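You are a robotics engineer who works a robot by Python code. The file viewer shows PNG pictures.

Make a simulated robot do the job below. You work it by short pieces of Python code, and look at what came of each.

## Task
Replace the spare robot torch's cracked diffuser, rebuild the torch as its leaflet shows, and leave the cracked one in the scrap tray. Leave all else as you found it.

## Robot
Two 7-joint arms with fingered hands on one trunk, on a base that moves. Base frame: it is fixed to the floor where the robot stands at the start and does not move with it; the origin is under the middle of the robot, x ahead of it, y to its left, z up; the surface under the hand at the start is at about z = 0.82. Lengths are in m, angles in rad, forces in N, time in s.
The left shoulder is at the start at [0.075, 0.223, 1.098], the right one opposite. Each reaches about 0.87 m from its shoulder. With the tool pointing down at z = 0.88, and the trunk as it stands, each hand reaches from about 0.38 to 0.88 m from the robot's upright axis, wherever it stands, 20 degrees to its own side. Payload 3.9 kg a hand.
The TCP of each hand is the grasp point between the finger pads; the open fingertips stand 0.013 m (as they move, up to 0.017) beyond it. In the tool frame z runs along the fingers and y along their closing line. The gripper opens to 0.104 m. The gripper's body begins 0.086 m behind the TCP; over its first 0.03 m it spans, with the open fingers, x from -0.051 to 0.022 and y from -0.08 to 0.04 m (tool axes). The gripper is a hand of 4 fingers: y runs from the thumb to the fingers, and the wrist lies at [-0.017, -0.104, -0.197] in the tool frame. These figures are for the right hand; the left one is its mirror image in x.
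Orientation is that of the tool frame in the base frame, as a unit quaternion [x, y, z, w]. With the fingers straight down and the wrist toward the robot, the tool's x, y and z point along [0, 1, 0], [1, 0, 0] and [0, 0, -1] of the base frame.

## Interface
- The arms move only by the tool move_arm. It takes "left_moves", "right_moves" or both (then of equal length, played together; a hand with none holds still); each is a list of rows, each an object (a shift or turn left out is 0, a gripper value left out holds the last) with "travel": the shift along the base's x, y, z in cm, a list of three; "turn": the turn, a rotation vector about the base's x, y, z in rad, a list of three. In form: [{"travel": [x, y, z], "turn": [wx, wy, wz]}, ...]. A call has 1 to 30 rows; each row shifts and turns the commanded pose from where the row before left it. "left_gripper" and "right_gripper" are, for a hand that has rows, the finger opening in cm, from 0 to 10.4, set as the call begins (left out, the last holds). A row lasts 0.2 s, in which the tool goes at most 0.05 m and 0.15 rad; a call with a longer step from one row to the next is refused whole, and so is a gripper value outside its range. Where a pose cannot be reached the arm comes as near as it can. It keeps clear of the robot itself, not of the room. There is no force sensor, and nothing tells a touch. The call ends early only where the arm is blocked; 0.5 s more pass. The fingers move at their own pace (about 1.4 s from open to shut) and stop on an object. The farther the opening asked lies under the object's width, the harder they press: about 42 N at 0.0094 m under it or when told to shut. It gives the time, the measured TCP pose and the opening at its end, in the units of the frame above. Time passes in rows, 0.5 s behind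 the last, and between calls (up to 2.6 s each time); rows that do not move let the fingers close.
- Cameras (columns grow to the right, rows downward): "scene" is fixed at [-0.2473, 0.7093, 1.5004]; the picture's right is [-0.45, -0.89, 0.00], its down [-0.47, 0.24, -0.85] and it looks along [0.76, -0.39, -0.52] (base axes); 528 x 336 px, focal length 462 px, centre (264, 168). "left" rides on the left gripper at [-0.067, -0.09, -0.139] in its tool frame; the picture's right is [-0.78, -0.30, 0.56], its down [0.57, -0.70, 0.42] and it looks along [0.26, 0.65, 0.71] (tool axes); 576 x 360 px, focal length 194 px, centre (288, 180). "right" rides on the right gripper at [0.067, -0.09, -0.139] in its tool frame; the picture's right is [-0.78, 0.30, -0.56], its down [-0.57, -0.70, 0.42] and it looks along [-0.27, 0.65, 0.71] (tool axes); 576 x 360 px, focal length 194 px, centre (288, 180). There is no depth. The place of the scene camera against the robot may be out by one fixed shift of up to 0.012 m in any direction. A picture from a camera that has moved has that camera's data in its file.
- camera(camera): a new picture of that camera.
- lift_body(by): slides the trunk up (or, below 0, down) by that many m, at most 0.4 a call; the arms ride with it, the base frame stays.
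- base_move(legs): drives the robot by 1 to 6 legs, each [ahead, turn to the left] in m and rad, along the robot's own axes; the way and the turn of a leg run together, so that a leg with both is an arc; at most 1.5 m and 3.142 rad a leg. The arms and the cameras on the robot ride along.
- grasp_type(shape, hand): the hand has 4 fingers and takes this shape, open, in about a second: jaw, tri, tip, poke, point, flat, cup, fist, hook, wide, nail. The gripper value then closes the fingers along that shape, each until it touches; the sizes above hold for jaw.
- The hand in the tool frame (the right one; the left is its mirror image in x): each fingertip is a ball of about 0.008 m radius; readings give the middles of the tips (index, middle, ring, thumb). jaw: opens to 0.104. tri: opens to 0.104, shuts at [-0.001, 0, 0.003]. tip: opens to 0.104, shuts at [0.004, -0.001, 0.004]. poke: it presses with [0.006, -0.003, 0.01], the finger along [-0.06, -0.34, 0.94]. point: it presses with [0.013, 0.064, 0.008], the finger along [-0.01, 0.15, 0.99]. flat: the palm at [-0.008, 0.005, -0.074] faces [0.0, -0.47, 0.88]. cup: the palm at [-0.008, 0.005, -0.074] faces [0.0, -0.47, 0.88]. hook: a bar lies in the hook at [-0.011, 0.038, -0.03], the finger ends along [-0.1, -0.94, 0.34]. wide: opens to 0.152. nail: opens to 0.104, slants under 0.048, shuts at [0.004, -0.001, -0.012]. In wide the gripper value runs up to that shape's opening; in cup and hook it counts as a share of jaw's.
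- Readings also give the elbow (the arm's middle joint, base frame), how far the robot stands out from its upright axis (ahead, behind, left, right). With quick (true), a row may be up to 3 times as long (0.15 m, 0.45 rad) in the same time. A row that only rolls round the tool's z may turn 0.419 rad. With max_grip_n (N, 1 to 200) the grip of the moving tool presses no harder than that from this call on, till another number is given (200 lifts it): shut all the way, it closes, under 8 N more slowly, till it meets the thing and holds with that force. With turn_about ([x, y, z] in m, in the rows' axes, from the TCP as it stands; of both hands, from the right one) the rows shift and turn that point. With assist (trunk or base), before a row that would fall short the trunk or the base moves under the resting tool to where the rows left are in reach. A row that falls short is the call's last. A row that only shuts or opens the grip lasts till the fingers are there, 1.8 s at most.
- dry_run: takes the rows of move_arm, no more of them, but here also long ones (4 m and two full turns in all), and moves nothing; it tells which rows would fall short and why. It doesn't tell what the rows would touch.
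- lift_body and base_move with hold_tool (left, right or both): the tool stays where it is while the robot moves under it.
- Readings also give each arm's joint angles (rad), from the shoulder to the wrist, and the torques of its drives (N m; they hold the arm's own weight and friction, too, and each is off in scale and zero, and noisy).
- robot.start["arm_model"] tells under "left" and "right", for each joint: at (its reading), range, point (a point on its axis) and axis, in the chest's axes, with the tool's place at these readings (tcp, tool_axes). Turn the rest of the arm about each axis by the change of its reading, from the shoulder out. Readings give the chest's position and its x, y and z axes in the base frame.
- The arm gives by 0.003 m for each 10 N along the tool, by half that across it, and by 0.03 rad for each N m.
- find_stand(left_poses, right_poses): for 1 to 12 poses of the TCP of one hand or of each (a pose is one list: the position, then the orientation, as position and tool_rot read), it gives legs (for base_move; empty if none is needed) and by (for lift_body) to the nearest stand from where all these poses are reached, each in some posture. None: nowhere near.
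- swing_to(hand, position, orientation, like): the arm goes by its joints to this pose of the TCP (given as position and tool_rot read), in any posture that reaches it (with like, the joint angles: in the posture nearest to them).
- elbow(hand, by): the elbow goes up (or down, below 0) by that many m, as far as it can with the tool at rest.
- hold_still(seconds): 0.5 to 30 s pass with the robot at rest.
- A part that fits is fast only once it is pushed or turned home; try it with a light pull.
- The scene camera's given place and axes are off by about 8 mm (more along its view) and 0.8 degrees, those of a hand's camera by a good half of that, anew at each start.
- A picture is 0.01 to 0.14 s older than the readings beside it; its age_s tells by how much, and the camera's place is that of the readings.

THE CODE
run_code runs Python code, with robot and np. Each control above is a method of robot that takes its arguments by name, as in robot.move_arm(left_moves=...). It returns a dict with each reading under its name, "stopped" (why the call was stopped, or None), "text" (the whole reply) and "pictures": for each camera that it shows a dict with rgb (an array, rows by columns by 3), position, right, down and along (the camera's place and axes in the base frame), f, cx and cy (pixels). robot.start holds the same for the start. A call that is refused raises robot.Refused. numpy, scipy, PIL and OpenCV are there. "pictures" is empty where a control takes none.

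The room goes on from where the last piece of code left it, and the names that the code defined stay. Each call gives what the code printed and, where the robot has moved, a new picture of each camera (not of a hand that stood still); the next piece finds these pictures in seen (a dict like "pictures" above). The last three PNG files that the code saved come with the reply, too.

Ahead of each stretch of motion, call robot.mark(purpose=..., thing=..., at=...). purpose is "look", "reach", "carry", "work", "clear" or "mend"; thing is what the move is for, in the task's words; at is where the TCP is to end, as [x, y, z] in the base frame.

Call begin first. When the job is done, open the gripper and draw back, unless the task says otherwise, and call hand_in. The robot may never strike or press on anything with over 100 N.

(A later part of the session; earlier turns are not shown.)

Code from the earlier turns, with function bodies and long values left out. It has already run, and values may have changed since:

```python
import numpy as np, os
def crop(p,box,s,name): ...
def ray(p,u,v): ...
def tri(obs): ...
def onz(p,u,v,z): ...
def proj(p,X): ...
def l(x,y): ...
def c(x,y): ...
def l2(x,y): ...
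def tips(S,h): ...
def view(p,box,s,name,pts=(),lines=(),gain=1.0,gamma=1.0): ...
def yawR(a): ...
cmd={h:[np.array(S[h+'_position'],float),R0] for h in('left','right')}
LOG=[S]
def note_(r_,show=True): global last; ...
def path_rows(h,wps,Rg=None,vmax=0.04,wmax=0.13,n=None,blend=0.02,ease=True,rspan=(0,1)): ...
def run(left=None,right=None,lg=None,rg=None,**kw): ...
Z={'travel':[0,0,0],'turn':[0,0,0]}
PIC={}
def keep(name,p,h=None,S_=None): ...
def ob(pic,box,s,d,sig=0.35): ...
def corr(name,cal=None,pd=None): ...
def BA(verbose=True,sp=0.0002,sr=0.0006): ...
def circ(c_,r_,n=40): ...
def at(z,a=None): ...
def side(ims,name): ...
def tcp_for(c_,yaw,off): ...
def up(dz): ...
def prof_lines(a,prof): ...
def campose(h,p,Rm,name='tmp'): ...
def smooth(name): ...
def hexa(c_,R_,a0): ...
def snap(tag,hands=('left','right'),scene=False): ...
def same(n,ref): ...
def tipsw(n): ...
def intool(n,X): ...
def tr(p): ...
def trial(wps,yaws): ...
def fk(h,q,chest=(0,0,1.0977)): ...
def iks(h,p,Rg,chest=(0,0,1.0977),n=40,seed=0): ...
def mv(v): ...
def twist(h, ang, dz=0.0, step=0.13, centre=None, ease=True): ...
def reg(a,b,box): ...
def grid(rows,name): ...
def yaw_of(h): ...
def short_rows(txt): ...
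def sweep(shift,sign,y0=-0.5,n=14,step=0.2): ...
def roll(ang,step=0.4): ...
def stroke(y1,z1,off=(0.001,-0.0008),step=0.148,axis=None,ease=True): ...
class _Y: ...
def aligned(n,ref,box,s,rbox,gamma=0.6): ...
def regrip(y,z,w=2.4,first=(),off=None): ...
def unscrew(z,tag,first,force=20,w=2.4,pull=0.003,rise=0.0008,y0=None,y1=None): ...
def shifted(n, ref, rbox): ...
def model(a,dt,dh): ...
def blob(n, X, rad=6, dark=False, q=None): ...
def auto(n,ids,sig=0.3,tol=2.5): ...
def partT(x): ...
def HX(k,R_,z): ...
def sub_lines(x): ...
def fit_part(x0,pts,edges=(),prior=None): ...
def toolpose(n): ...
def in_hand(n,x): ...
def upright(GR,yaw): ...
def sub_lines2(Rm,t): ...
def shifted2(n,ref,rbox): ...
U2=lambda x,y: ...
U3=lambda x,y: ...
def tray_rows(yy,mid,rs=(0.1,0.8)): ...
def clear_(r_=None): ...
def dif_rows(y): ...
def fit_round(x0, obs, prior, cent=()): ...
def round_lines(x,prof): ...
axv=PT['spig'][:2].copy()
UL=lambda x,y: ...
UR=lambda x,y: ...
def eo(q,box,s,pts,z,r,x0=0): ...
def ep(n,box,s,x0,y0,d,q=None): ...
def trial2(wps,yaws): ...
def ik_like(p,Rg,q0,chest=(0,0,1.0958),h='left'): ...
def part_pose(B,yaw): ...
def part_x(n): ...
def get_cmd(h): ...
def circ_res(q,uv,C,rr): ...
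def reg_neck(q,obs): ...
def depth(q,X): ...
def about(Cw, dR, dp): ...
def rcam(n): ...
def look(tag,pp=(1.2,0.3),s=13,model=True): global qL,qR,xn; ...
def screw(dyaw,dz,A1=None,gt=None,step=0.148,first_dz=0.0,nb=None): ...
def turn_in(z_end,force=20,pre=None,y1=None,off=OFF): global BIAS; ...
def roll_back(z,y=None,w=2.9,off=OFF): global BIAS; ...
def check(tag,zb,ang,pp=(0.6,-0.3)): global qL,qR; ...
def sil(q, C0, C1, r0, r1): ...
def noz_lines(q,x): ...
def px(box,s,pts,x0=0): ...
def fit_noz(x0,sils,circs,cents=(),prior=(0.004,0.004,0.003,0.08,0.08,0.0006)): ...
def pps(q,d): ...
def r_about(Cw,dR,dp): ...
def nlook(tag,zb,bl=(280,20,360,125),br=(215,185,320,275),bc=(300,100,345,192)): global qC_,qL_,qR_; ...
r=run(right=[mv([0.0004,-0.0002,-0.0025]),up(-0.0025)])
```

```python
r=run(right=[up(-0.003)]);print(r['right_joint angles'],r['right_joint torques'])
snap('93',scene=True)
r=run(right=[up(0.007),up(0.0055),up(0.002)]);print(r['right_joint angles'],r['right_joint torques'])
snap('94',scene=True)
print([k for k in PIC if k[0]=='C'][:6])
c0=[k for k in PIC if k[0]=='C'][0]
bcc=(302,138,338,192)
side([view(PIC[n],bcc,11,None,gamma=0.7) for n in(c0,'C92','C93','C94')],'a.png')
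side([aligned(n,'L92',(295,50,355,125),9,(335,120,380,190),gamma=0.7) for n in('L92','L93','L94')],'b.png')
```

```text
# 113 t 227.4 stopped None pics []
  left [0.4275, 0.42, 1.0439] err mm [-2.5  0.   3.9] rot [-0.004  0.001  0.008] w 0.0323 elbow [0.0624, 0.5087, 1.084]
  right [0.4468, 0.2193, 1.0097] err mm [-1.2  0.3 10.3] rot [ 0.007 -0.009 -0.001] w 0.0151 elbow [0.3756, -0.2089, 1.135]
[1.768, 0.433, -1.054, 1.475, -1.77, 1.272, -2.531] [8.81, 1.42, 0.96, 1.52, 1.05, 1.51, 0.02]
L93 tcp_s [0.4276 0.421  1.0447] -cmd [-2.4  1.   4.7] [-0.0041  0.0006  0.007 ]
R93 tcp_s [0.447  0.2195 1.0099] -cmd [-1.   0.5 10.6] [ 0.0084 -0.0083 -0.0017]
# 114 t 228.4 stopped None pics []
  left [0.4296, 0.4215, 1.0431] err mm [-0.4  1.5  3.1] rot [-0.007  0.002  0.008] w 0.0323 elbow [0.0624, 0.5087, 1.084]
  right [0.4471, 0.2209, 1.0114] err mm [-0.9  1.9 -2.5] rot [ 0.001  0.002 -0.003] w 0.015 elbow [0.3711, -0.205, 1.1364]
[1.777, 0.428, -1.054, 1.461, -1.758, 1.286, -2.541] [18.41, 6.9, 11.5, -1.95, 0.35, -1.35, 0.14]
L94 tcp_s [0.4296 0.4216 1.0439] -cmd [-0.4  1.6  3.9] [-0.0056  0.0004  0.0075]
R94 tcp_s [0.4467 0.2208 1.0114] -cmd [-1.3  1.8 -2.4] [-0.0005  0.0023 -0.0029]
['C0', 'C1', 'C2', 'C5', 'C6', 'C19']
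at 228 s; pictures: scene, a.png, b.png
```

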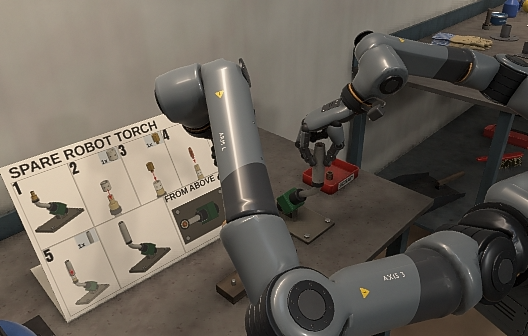

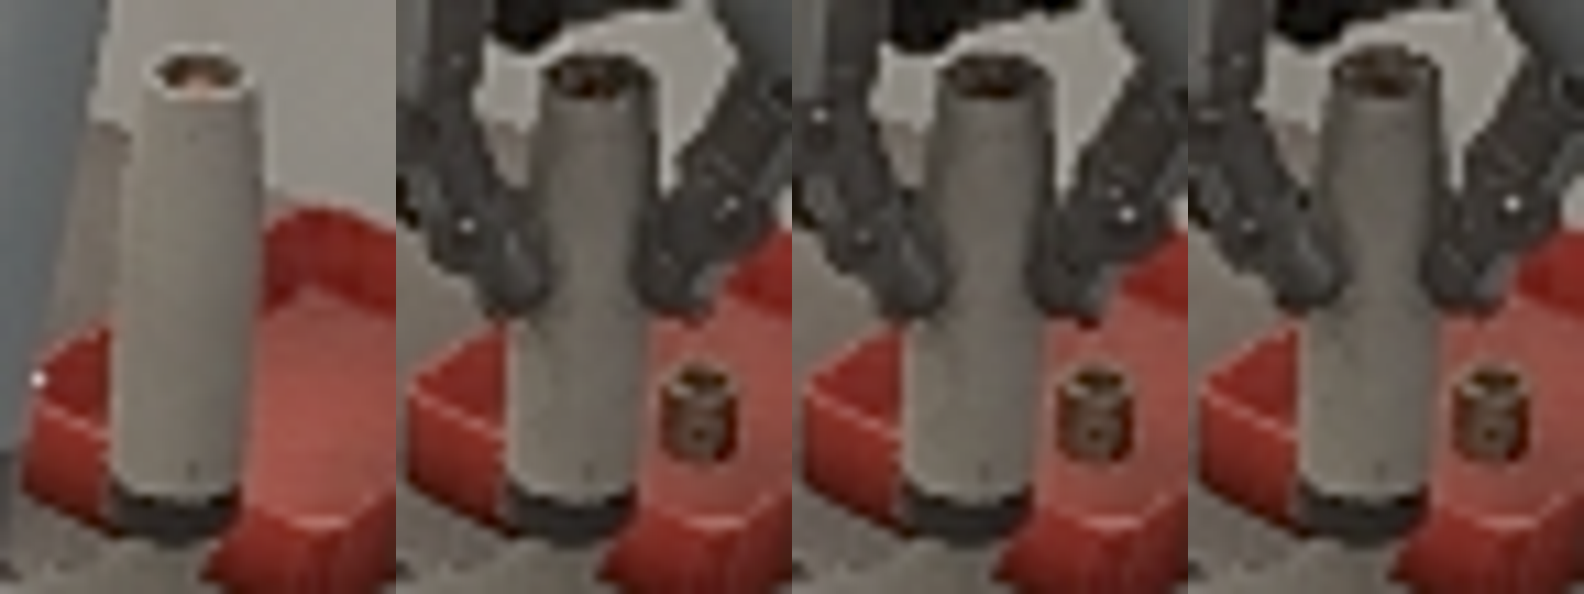

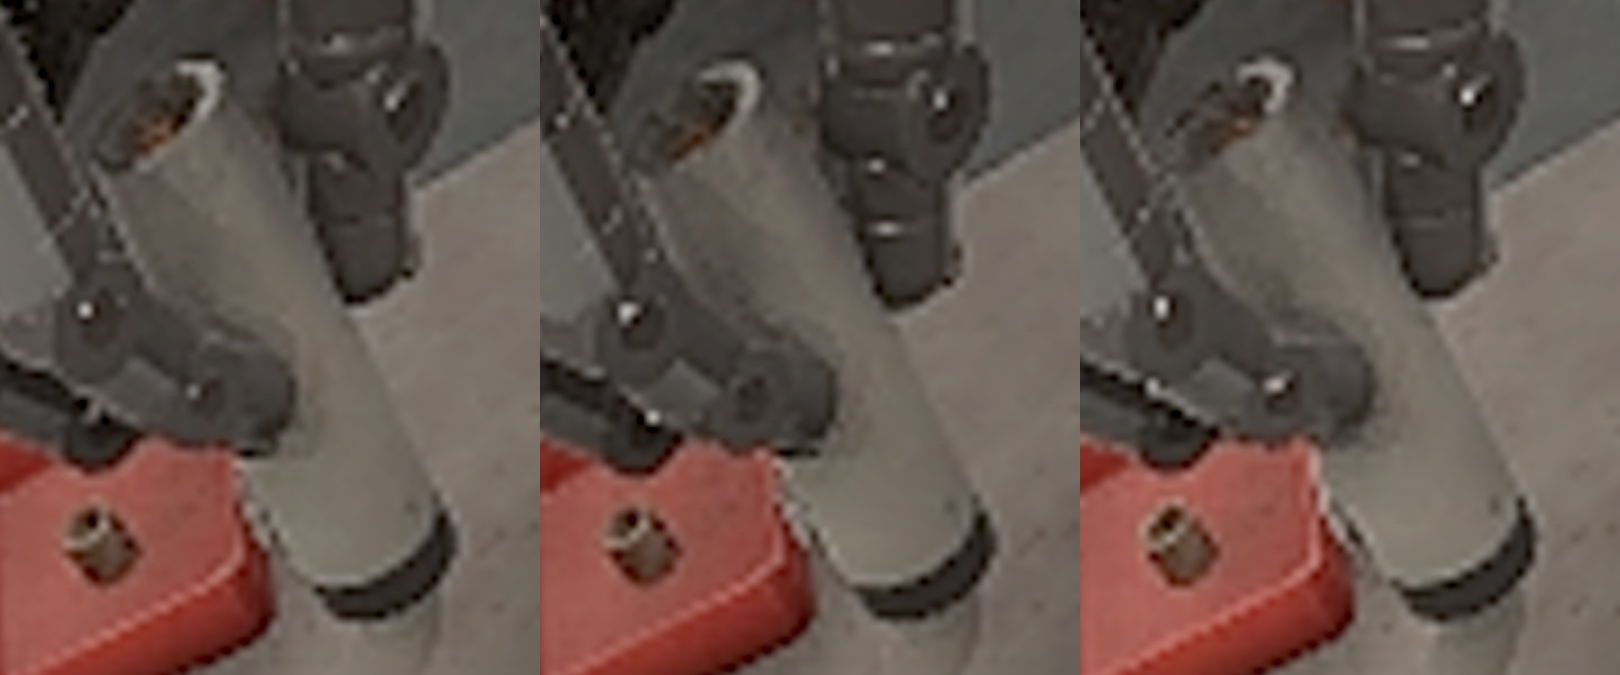

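```python
r=run(right=[up(-0.007),up(-0.006),Z,up(0.008)]);print(r['right_joint torques'])
p=cmd['right'][0].copy();RP=np.array([0.47,0.03,1.10])
robot.mark(purpose='clear',thing='nozzle',at=[float(v) for v in RP])
rows=[Z]+path_rows('right',[p+[0,0,0.085],RP],yawR(0.78),vmax=0.04,blend=0.02,rspan=(0.35,1))
print(np.round(p+np.cumsum([np.array(w['travel'])/100 for w in rows],0),3))
t=robot.dry_run(right_moves=rows)['text'].split('\n')[0];print(t);assert t.startswith('every')
r=run(right=rows,rg=5.5);print(r['right_fingertips'])
snap('95',scene=True)
side([view(PIC[n],bcc,13,None,gamma=0.7) for n in('C0','C95')],'a.png')
side([view(PIC['C0'],(0,60,400,336),2.2,None),view(PIC['C95'],(0,60,400,336),2.2,None)],'b.png')
qL=corr('L95');qR=corr('R95');u=proj(qR,np.r_[axv,1.0])
side([view(qL,(285,45,385,145),8,None,gamma=0.7),view(qR,(int(u[0])-50,int(u[1])-55,int(u[0])+50,int(u[1])+45),8,None,gamma=0.7)],'c.png')
print(reg('C0','C95',(310,141,330,152)),reg('C0','C95',(311,176,326,188)))
```

```text
# 115 t 229.4 stopped None pics []
  left [0.4297, 0.4208, 1.0433] err mm [-0.3  0.8  3.3] rot [-0.007  0.002  0.008] w 0.0323 elbow [0.0624, 0.5087, 1.084]
  right [0.447, 0.2202, 1.0107] err mm [-1.   1.2  1.8] rot [ 0.001 -0.002 -0.001] w 0.0151 elbow [0.3714, -0.2044, 1.1365]
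[14.47, 6.91, 7.52, -0.94, 0.14, -0.04, 0.09]
[[0.448 0.219 1.009]
 [0.448 0.219 1.027]
 [0.448 0.219 1.062]
 [0.449 0.208 1.093]
 [0.453 0.174 1.095]
 [0.457 0.139 1.096]
 [0.461 0.104 1.098]
 [0.466 0.069 1.099]
 [0.469 0.042 1.1  ]
 [0.47  0.03  1.1  ]]
every row is in reach
# 116 t 233.3 stopped None pics []
  left [0.4295, 0.4213, 1.0441] err mm [-0.5  1.3  4.1] rot [-0.007  0.002  0.008] w 0.0323 elbow [0.0598, 0.5091, 1.0848]
  right [0.4683, 0.03, 1.1015] err mm [-1.7  0.   1.5] rot [-0.001  0.003  0.   ] w 0.056 elbow [0.3355, -0.3491, 1.1416]
[[0.0096, 0.0345, 0.0044], [-0.0109, 0.0355, 0.0039], [-0.0285, -0.0066, -0.0541], [0.0005, -0.0377, 0.0027]]
L95 tcp_s [0.4293 0.4216 1.0445] -cmd [-0.7  1.6  4.5] [-0.0056  0.0003  0.0075]
R95 tcp_s [0.4686 0.0305 1.1011] -cmd [-1.4  0.5  1.1] [-0.0015  0.0008 -0.    ]
(array([0.0043, 0.0208], dtype=float32), 0.9370355620705726) (array([0.0186, 0.0472], dtype=float32), 0.9840296404465851)
at 233 s; pictures: scene, right, a.png, b.png, c.png
```

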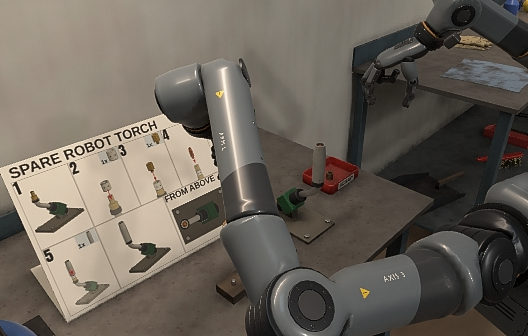

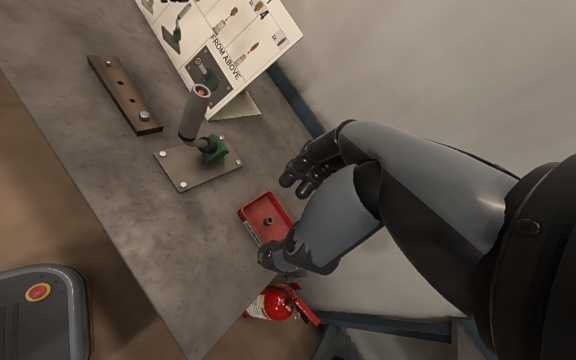

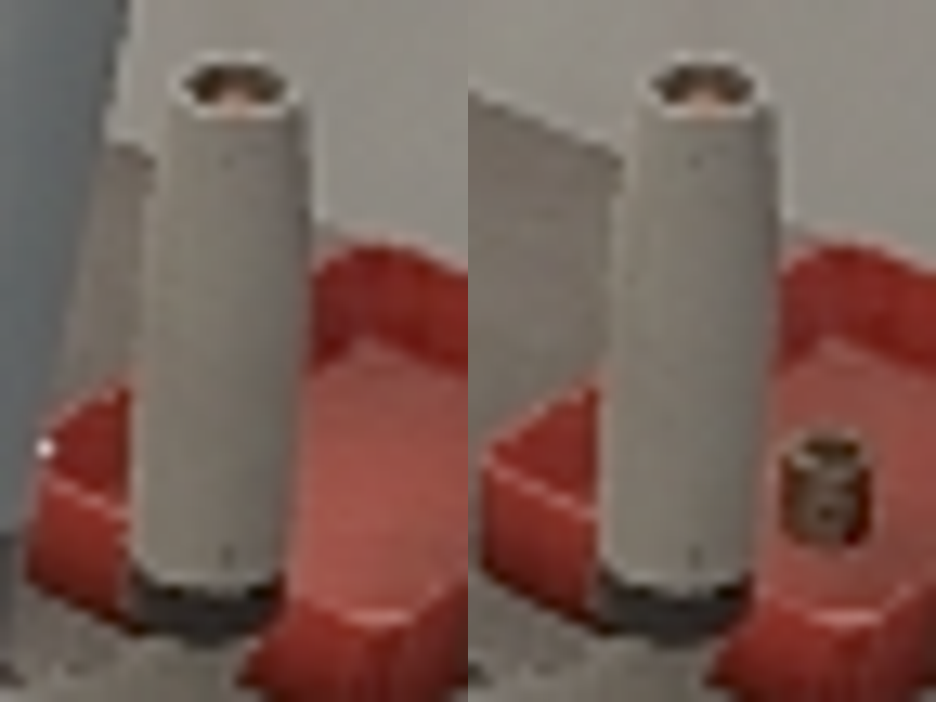

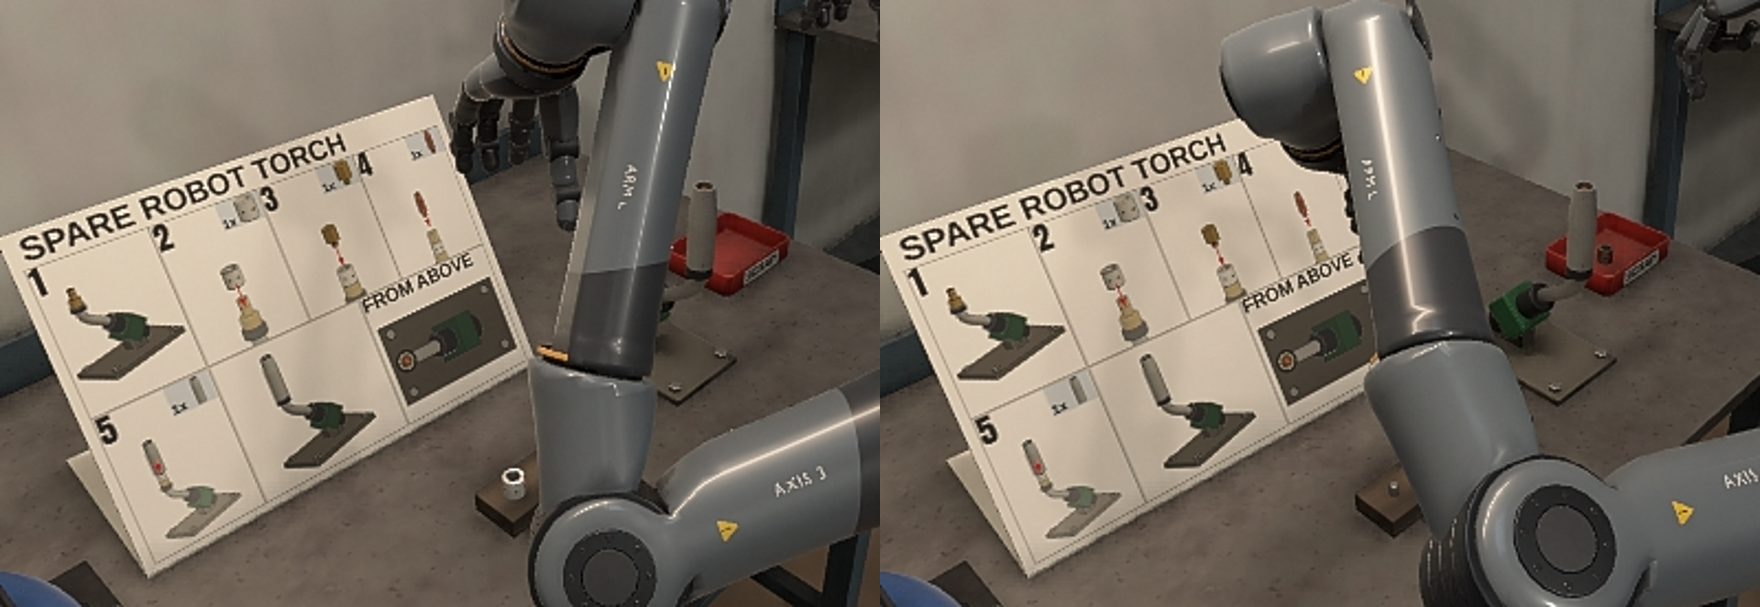

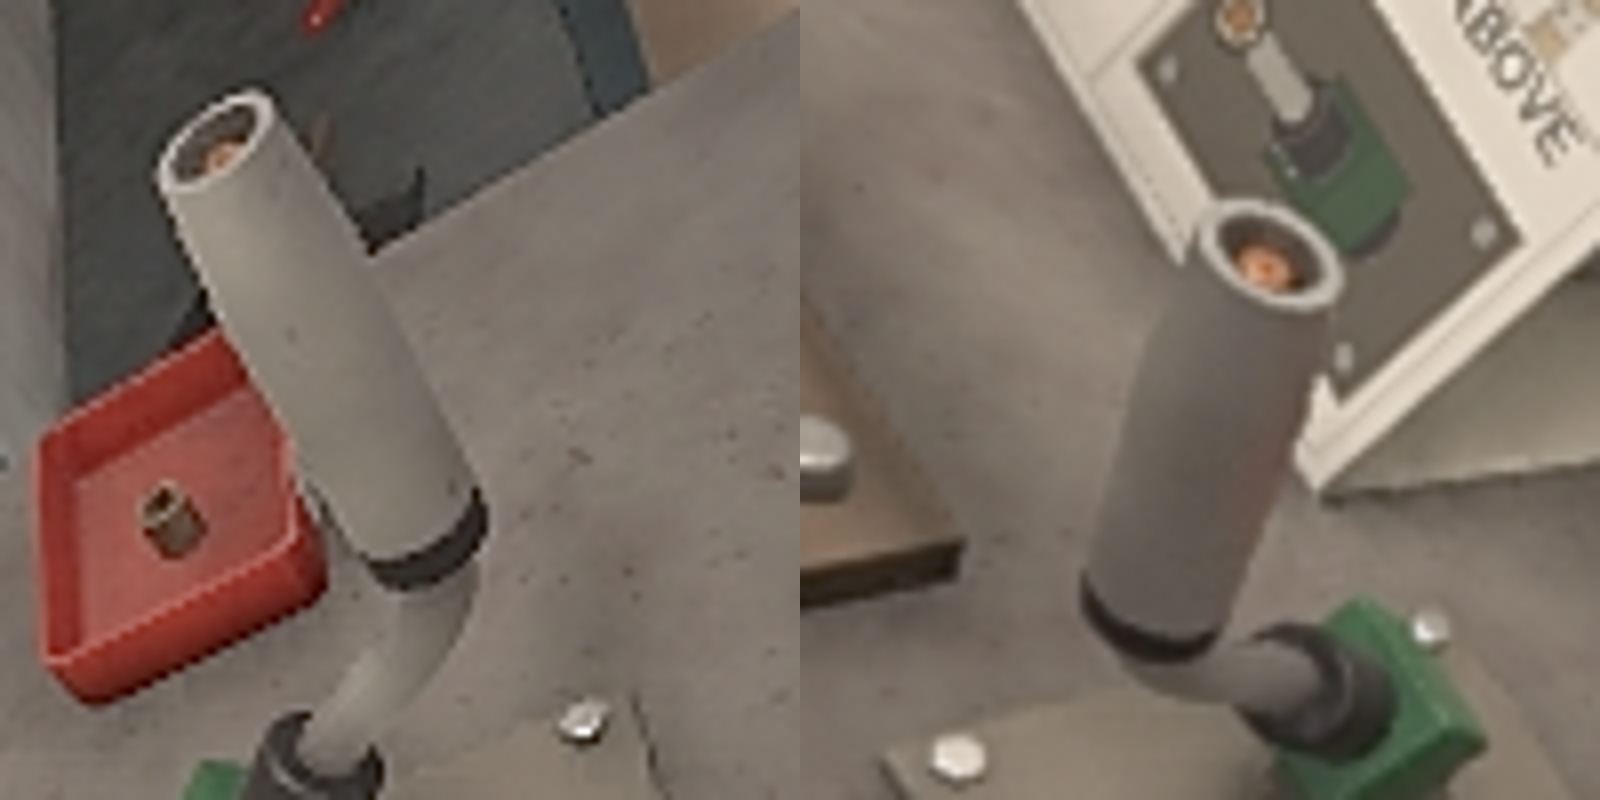

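Request:
hand_in()

```text
Handed in.
```

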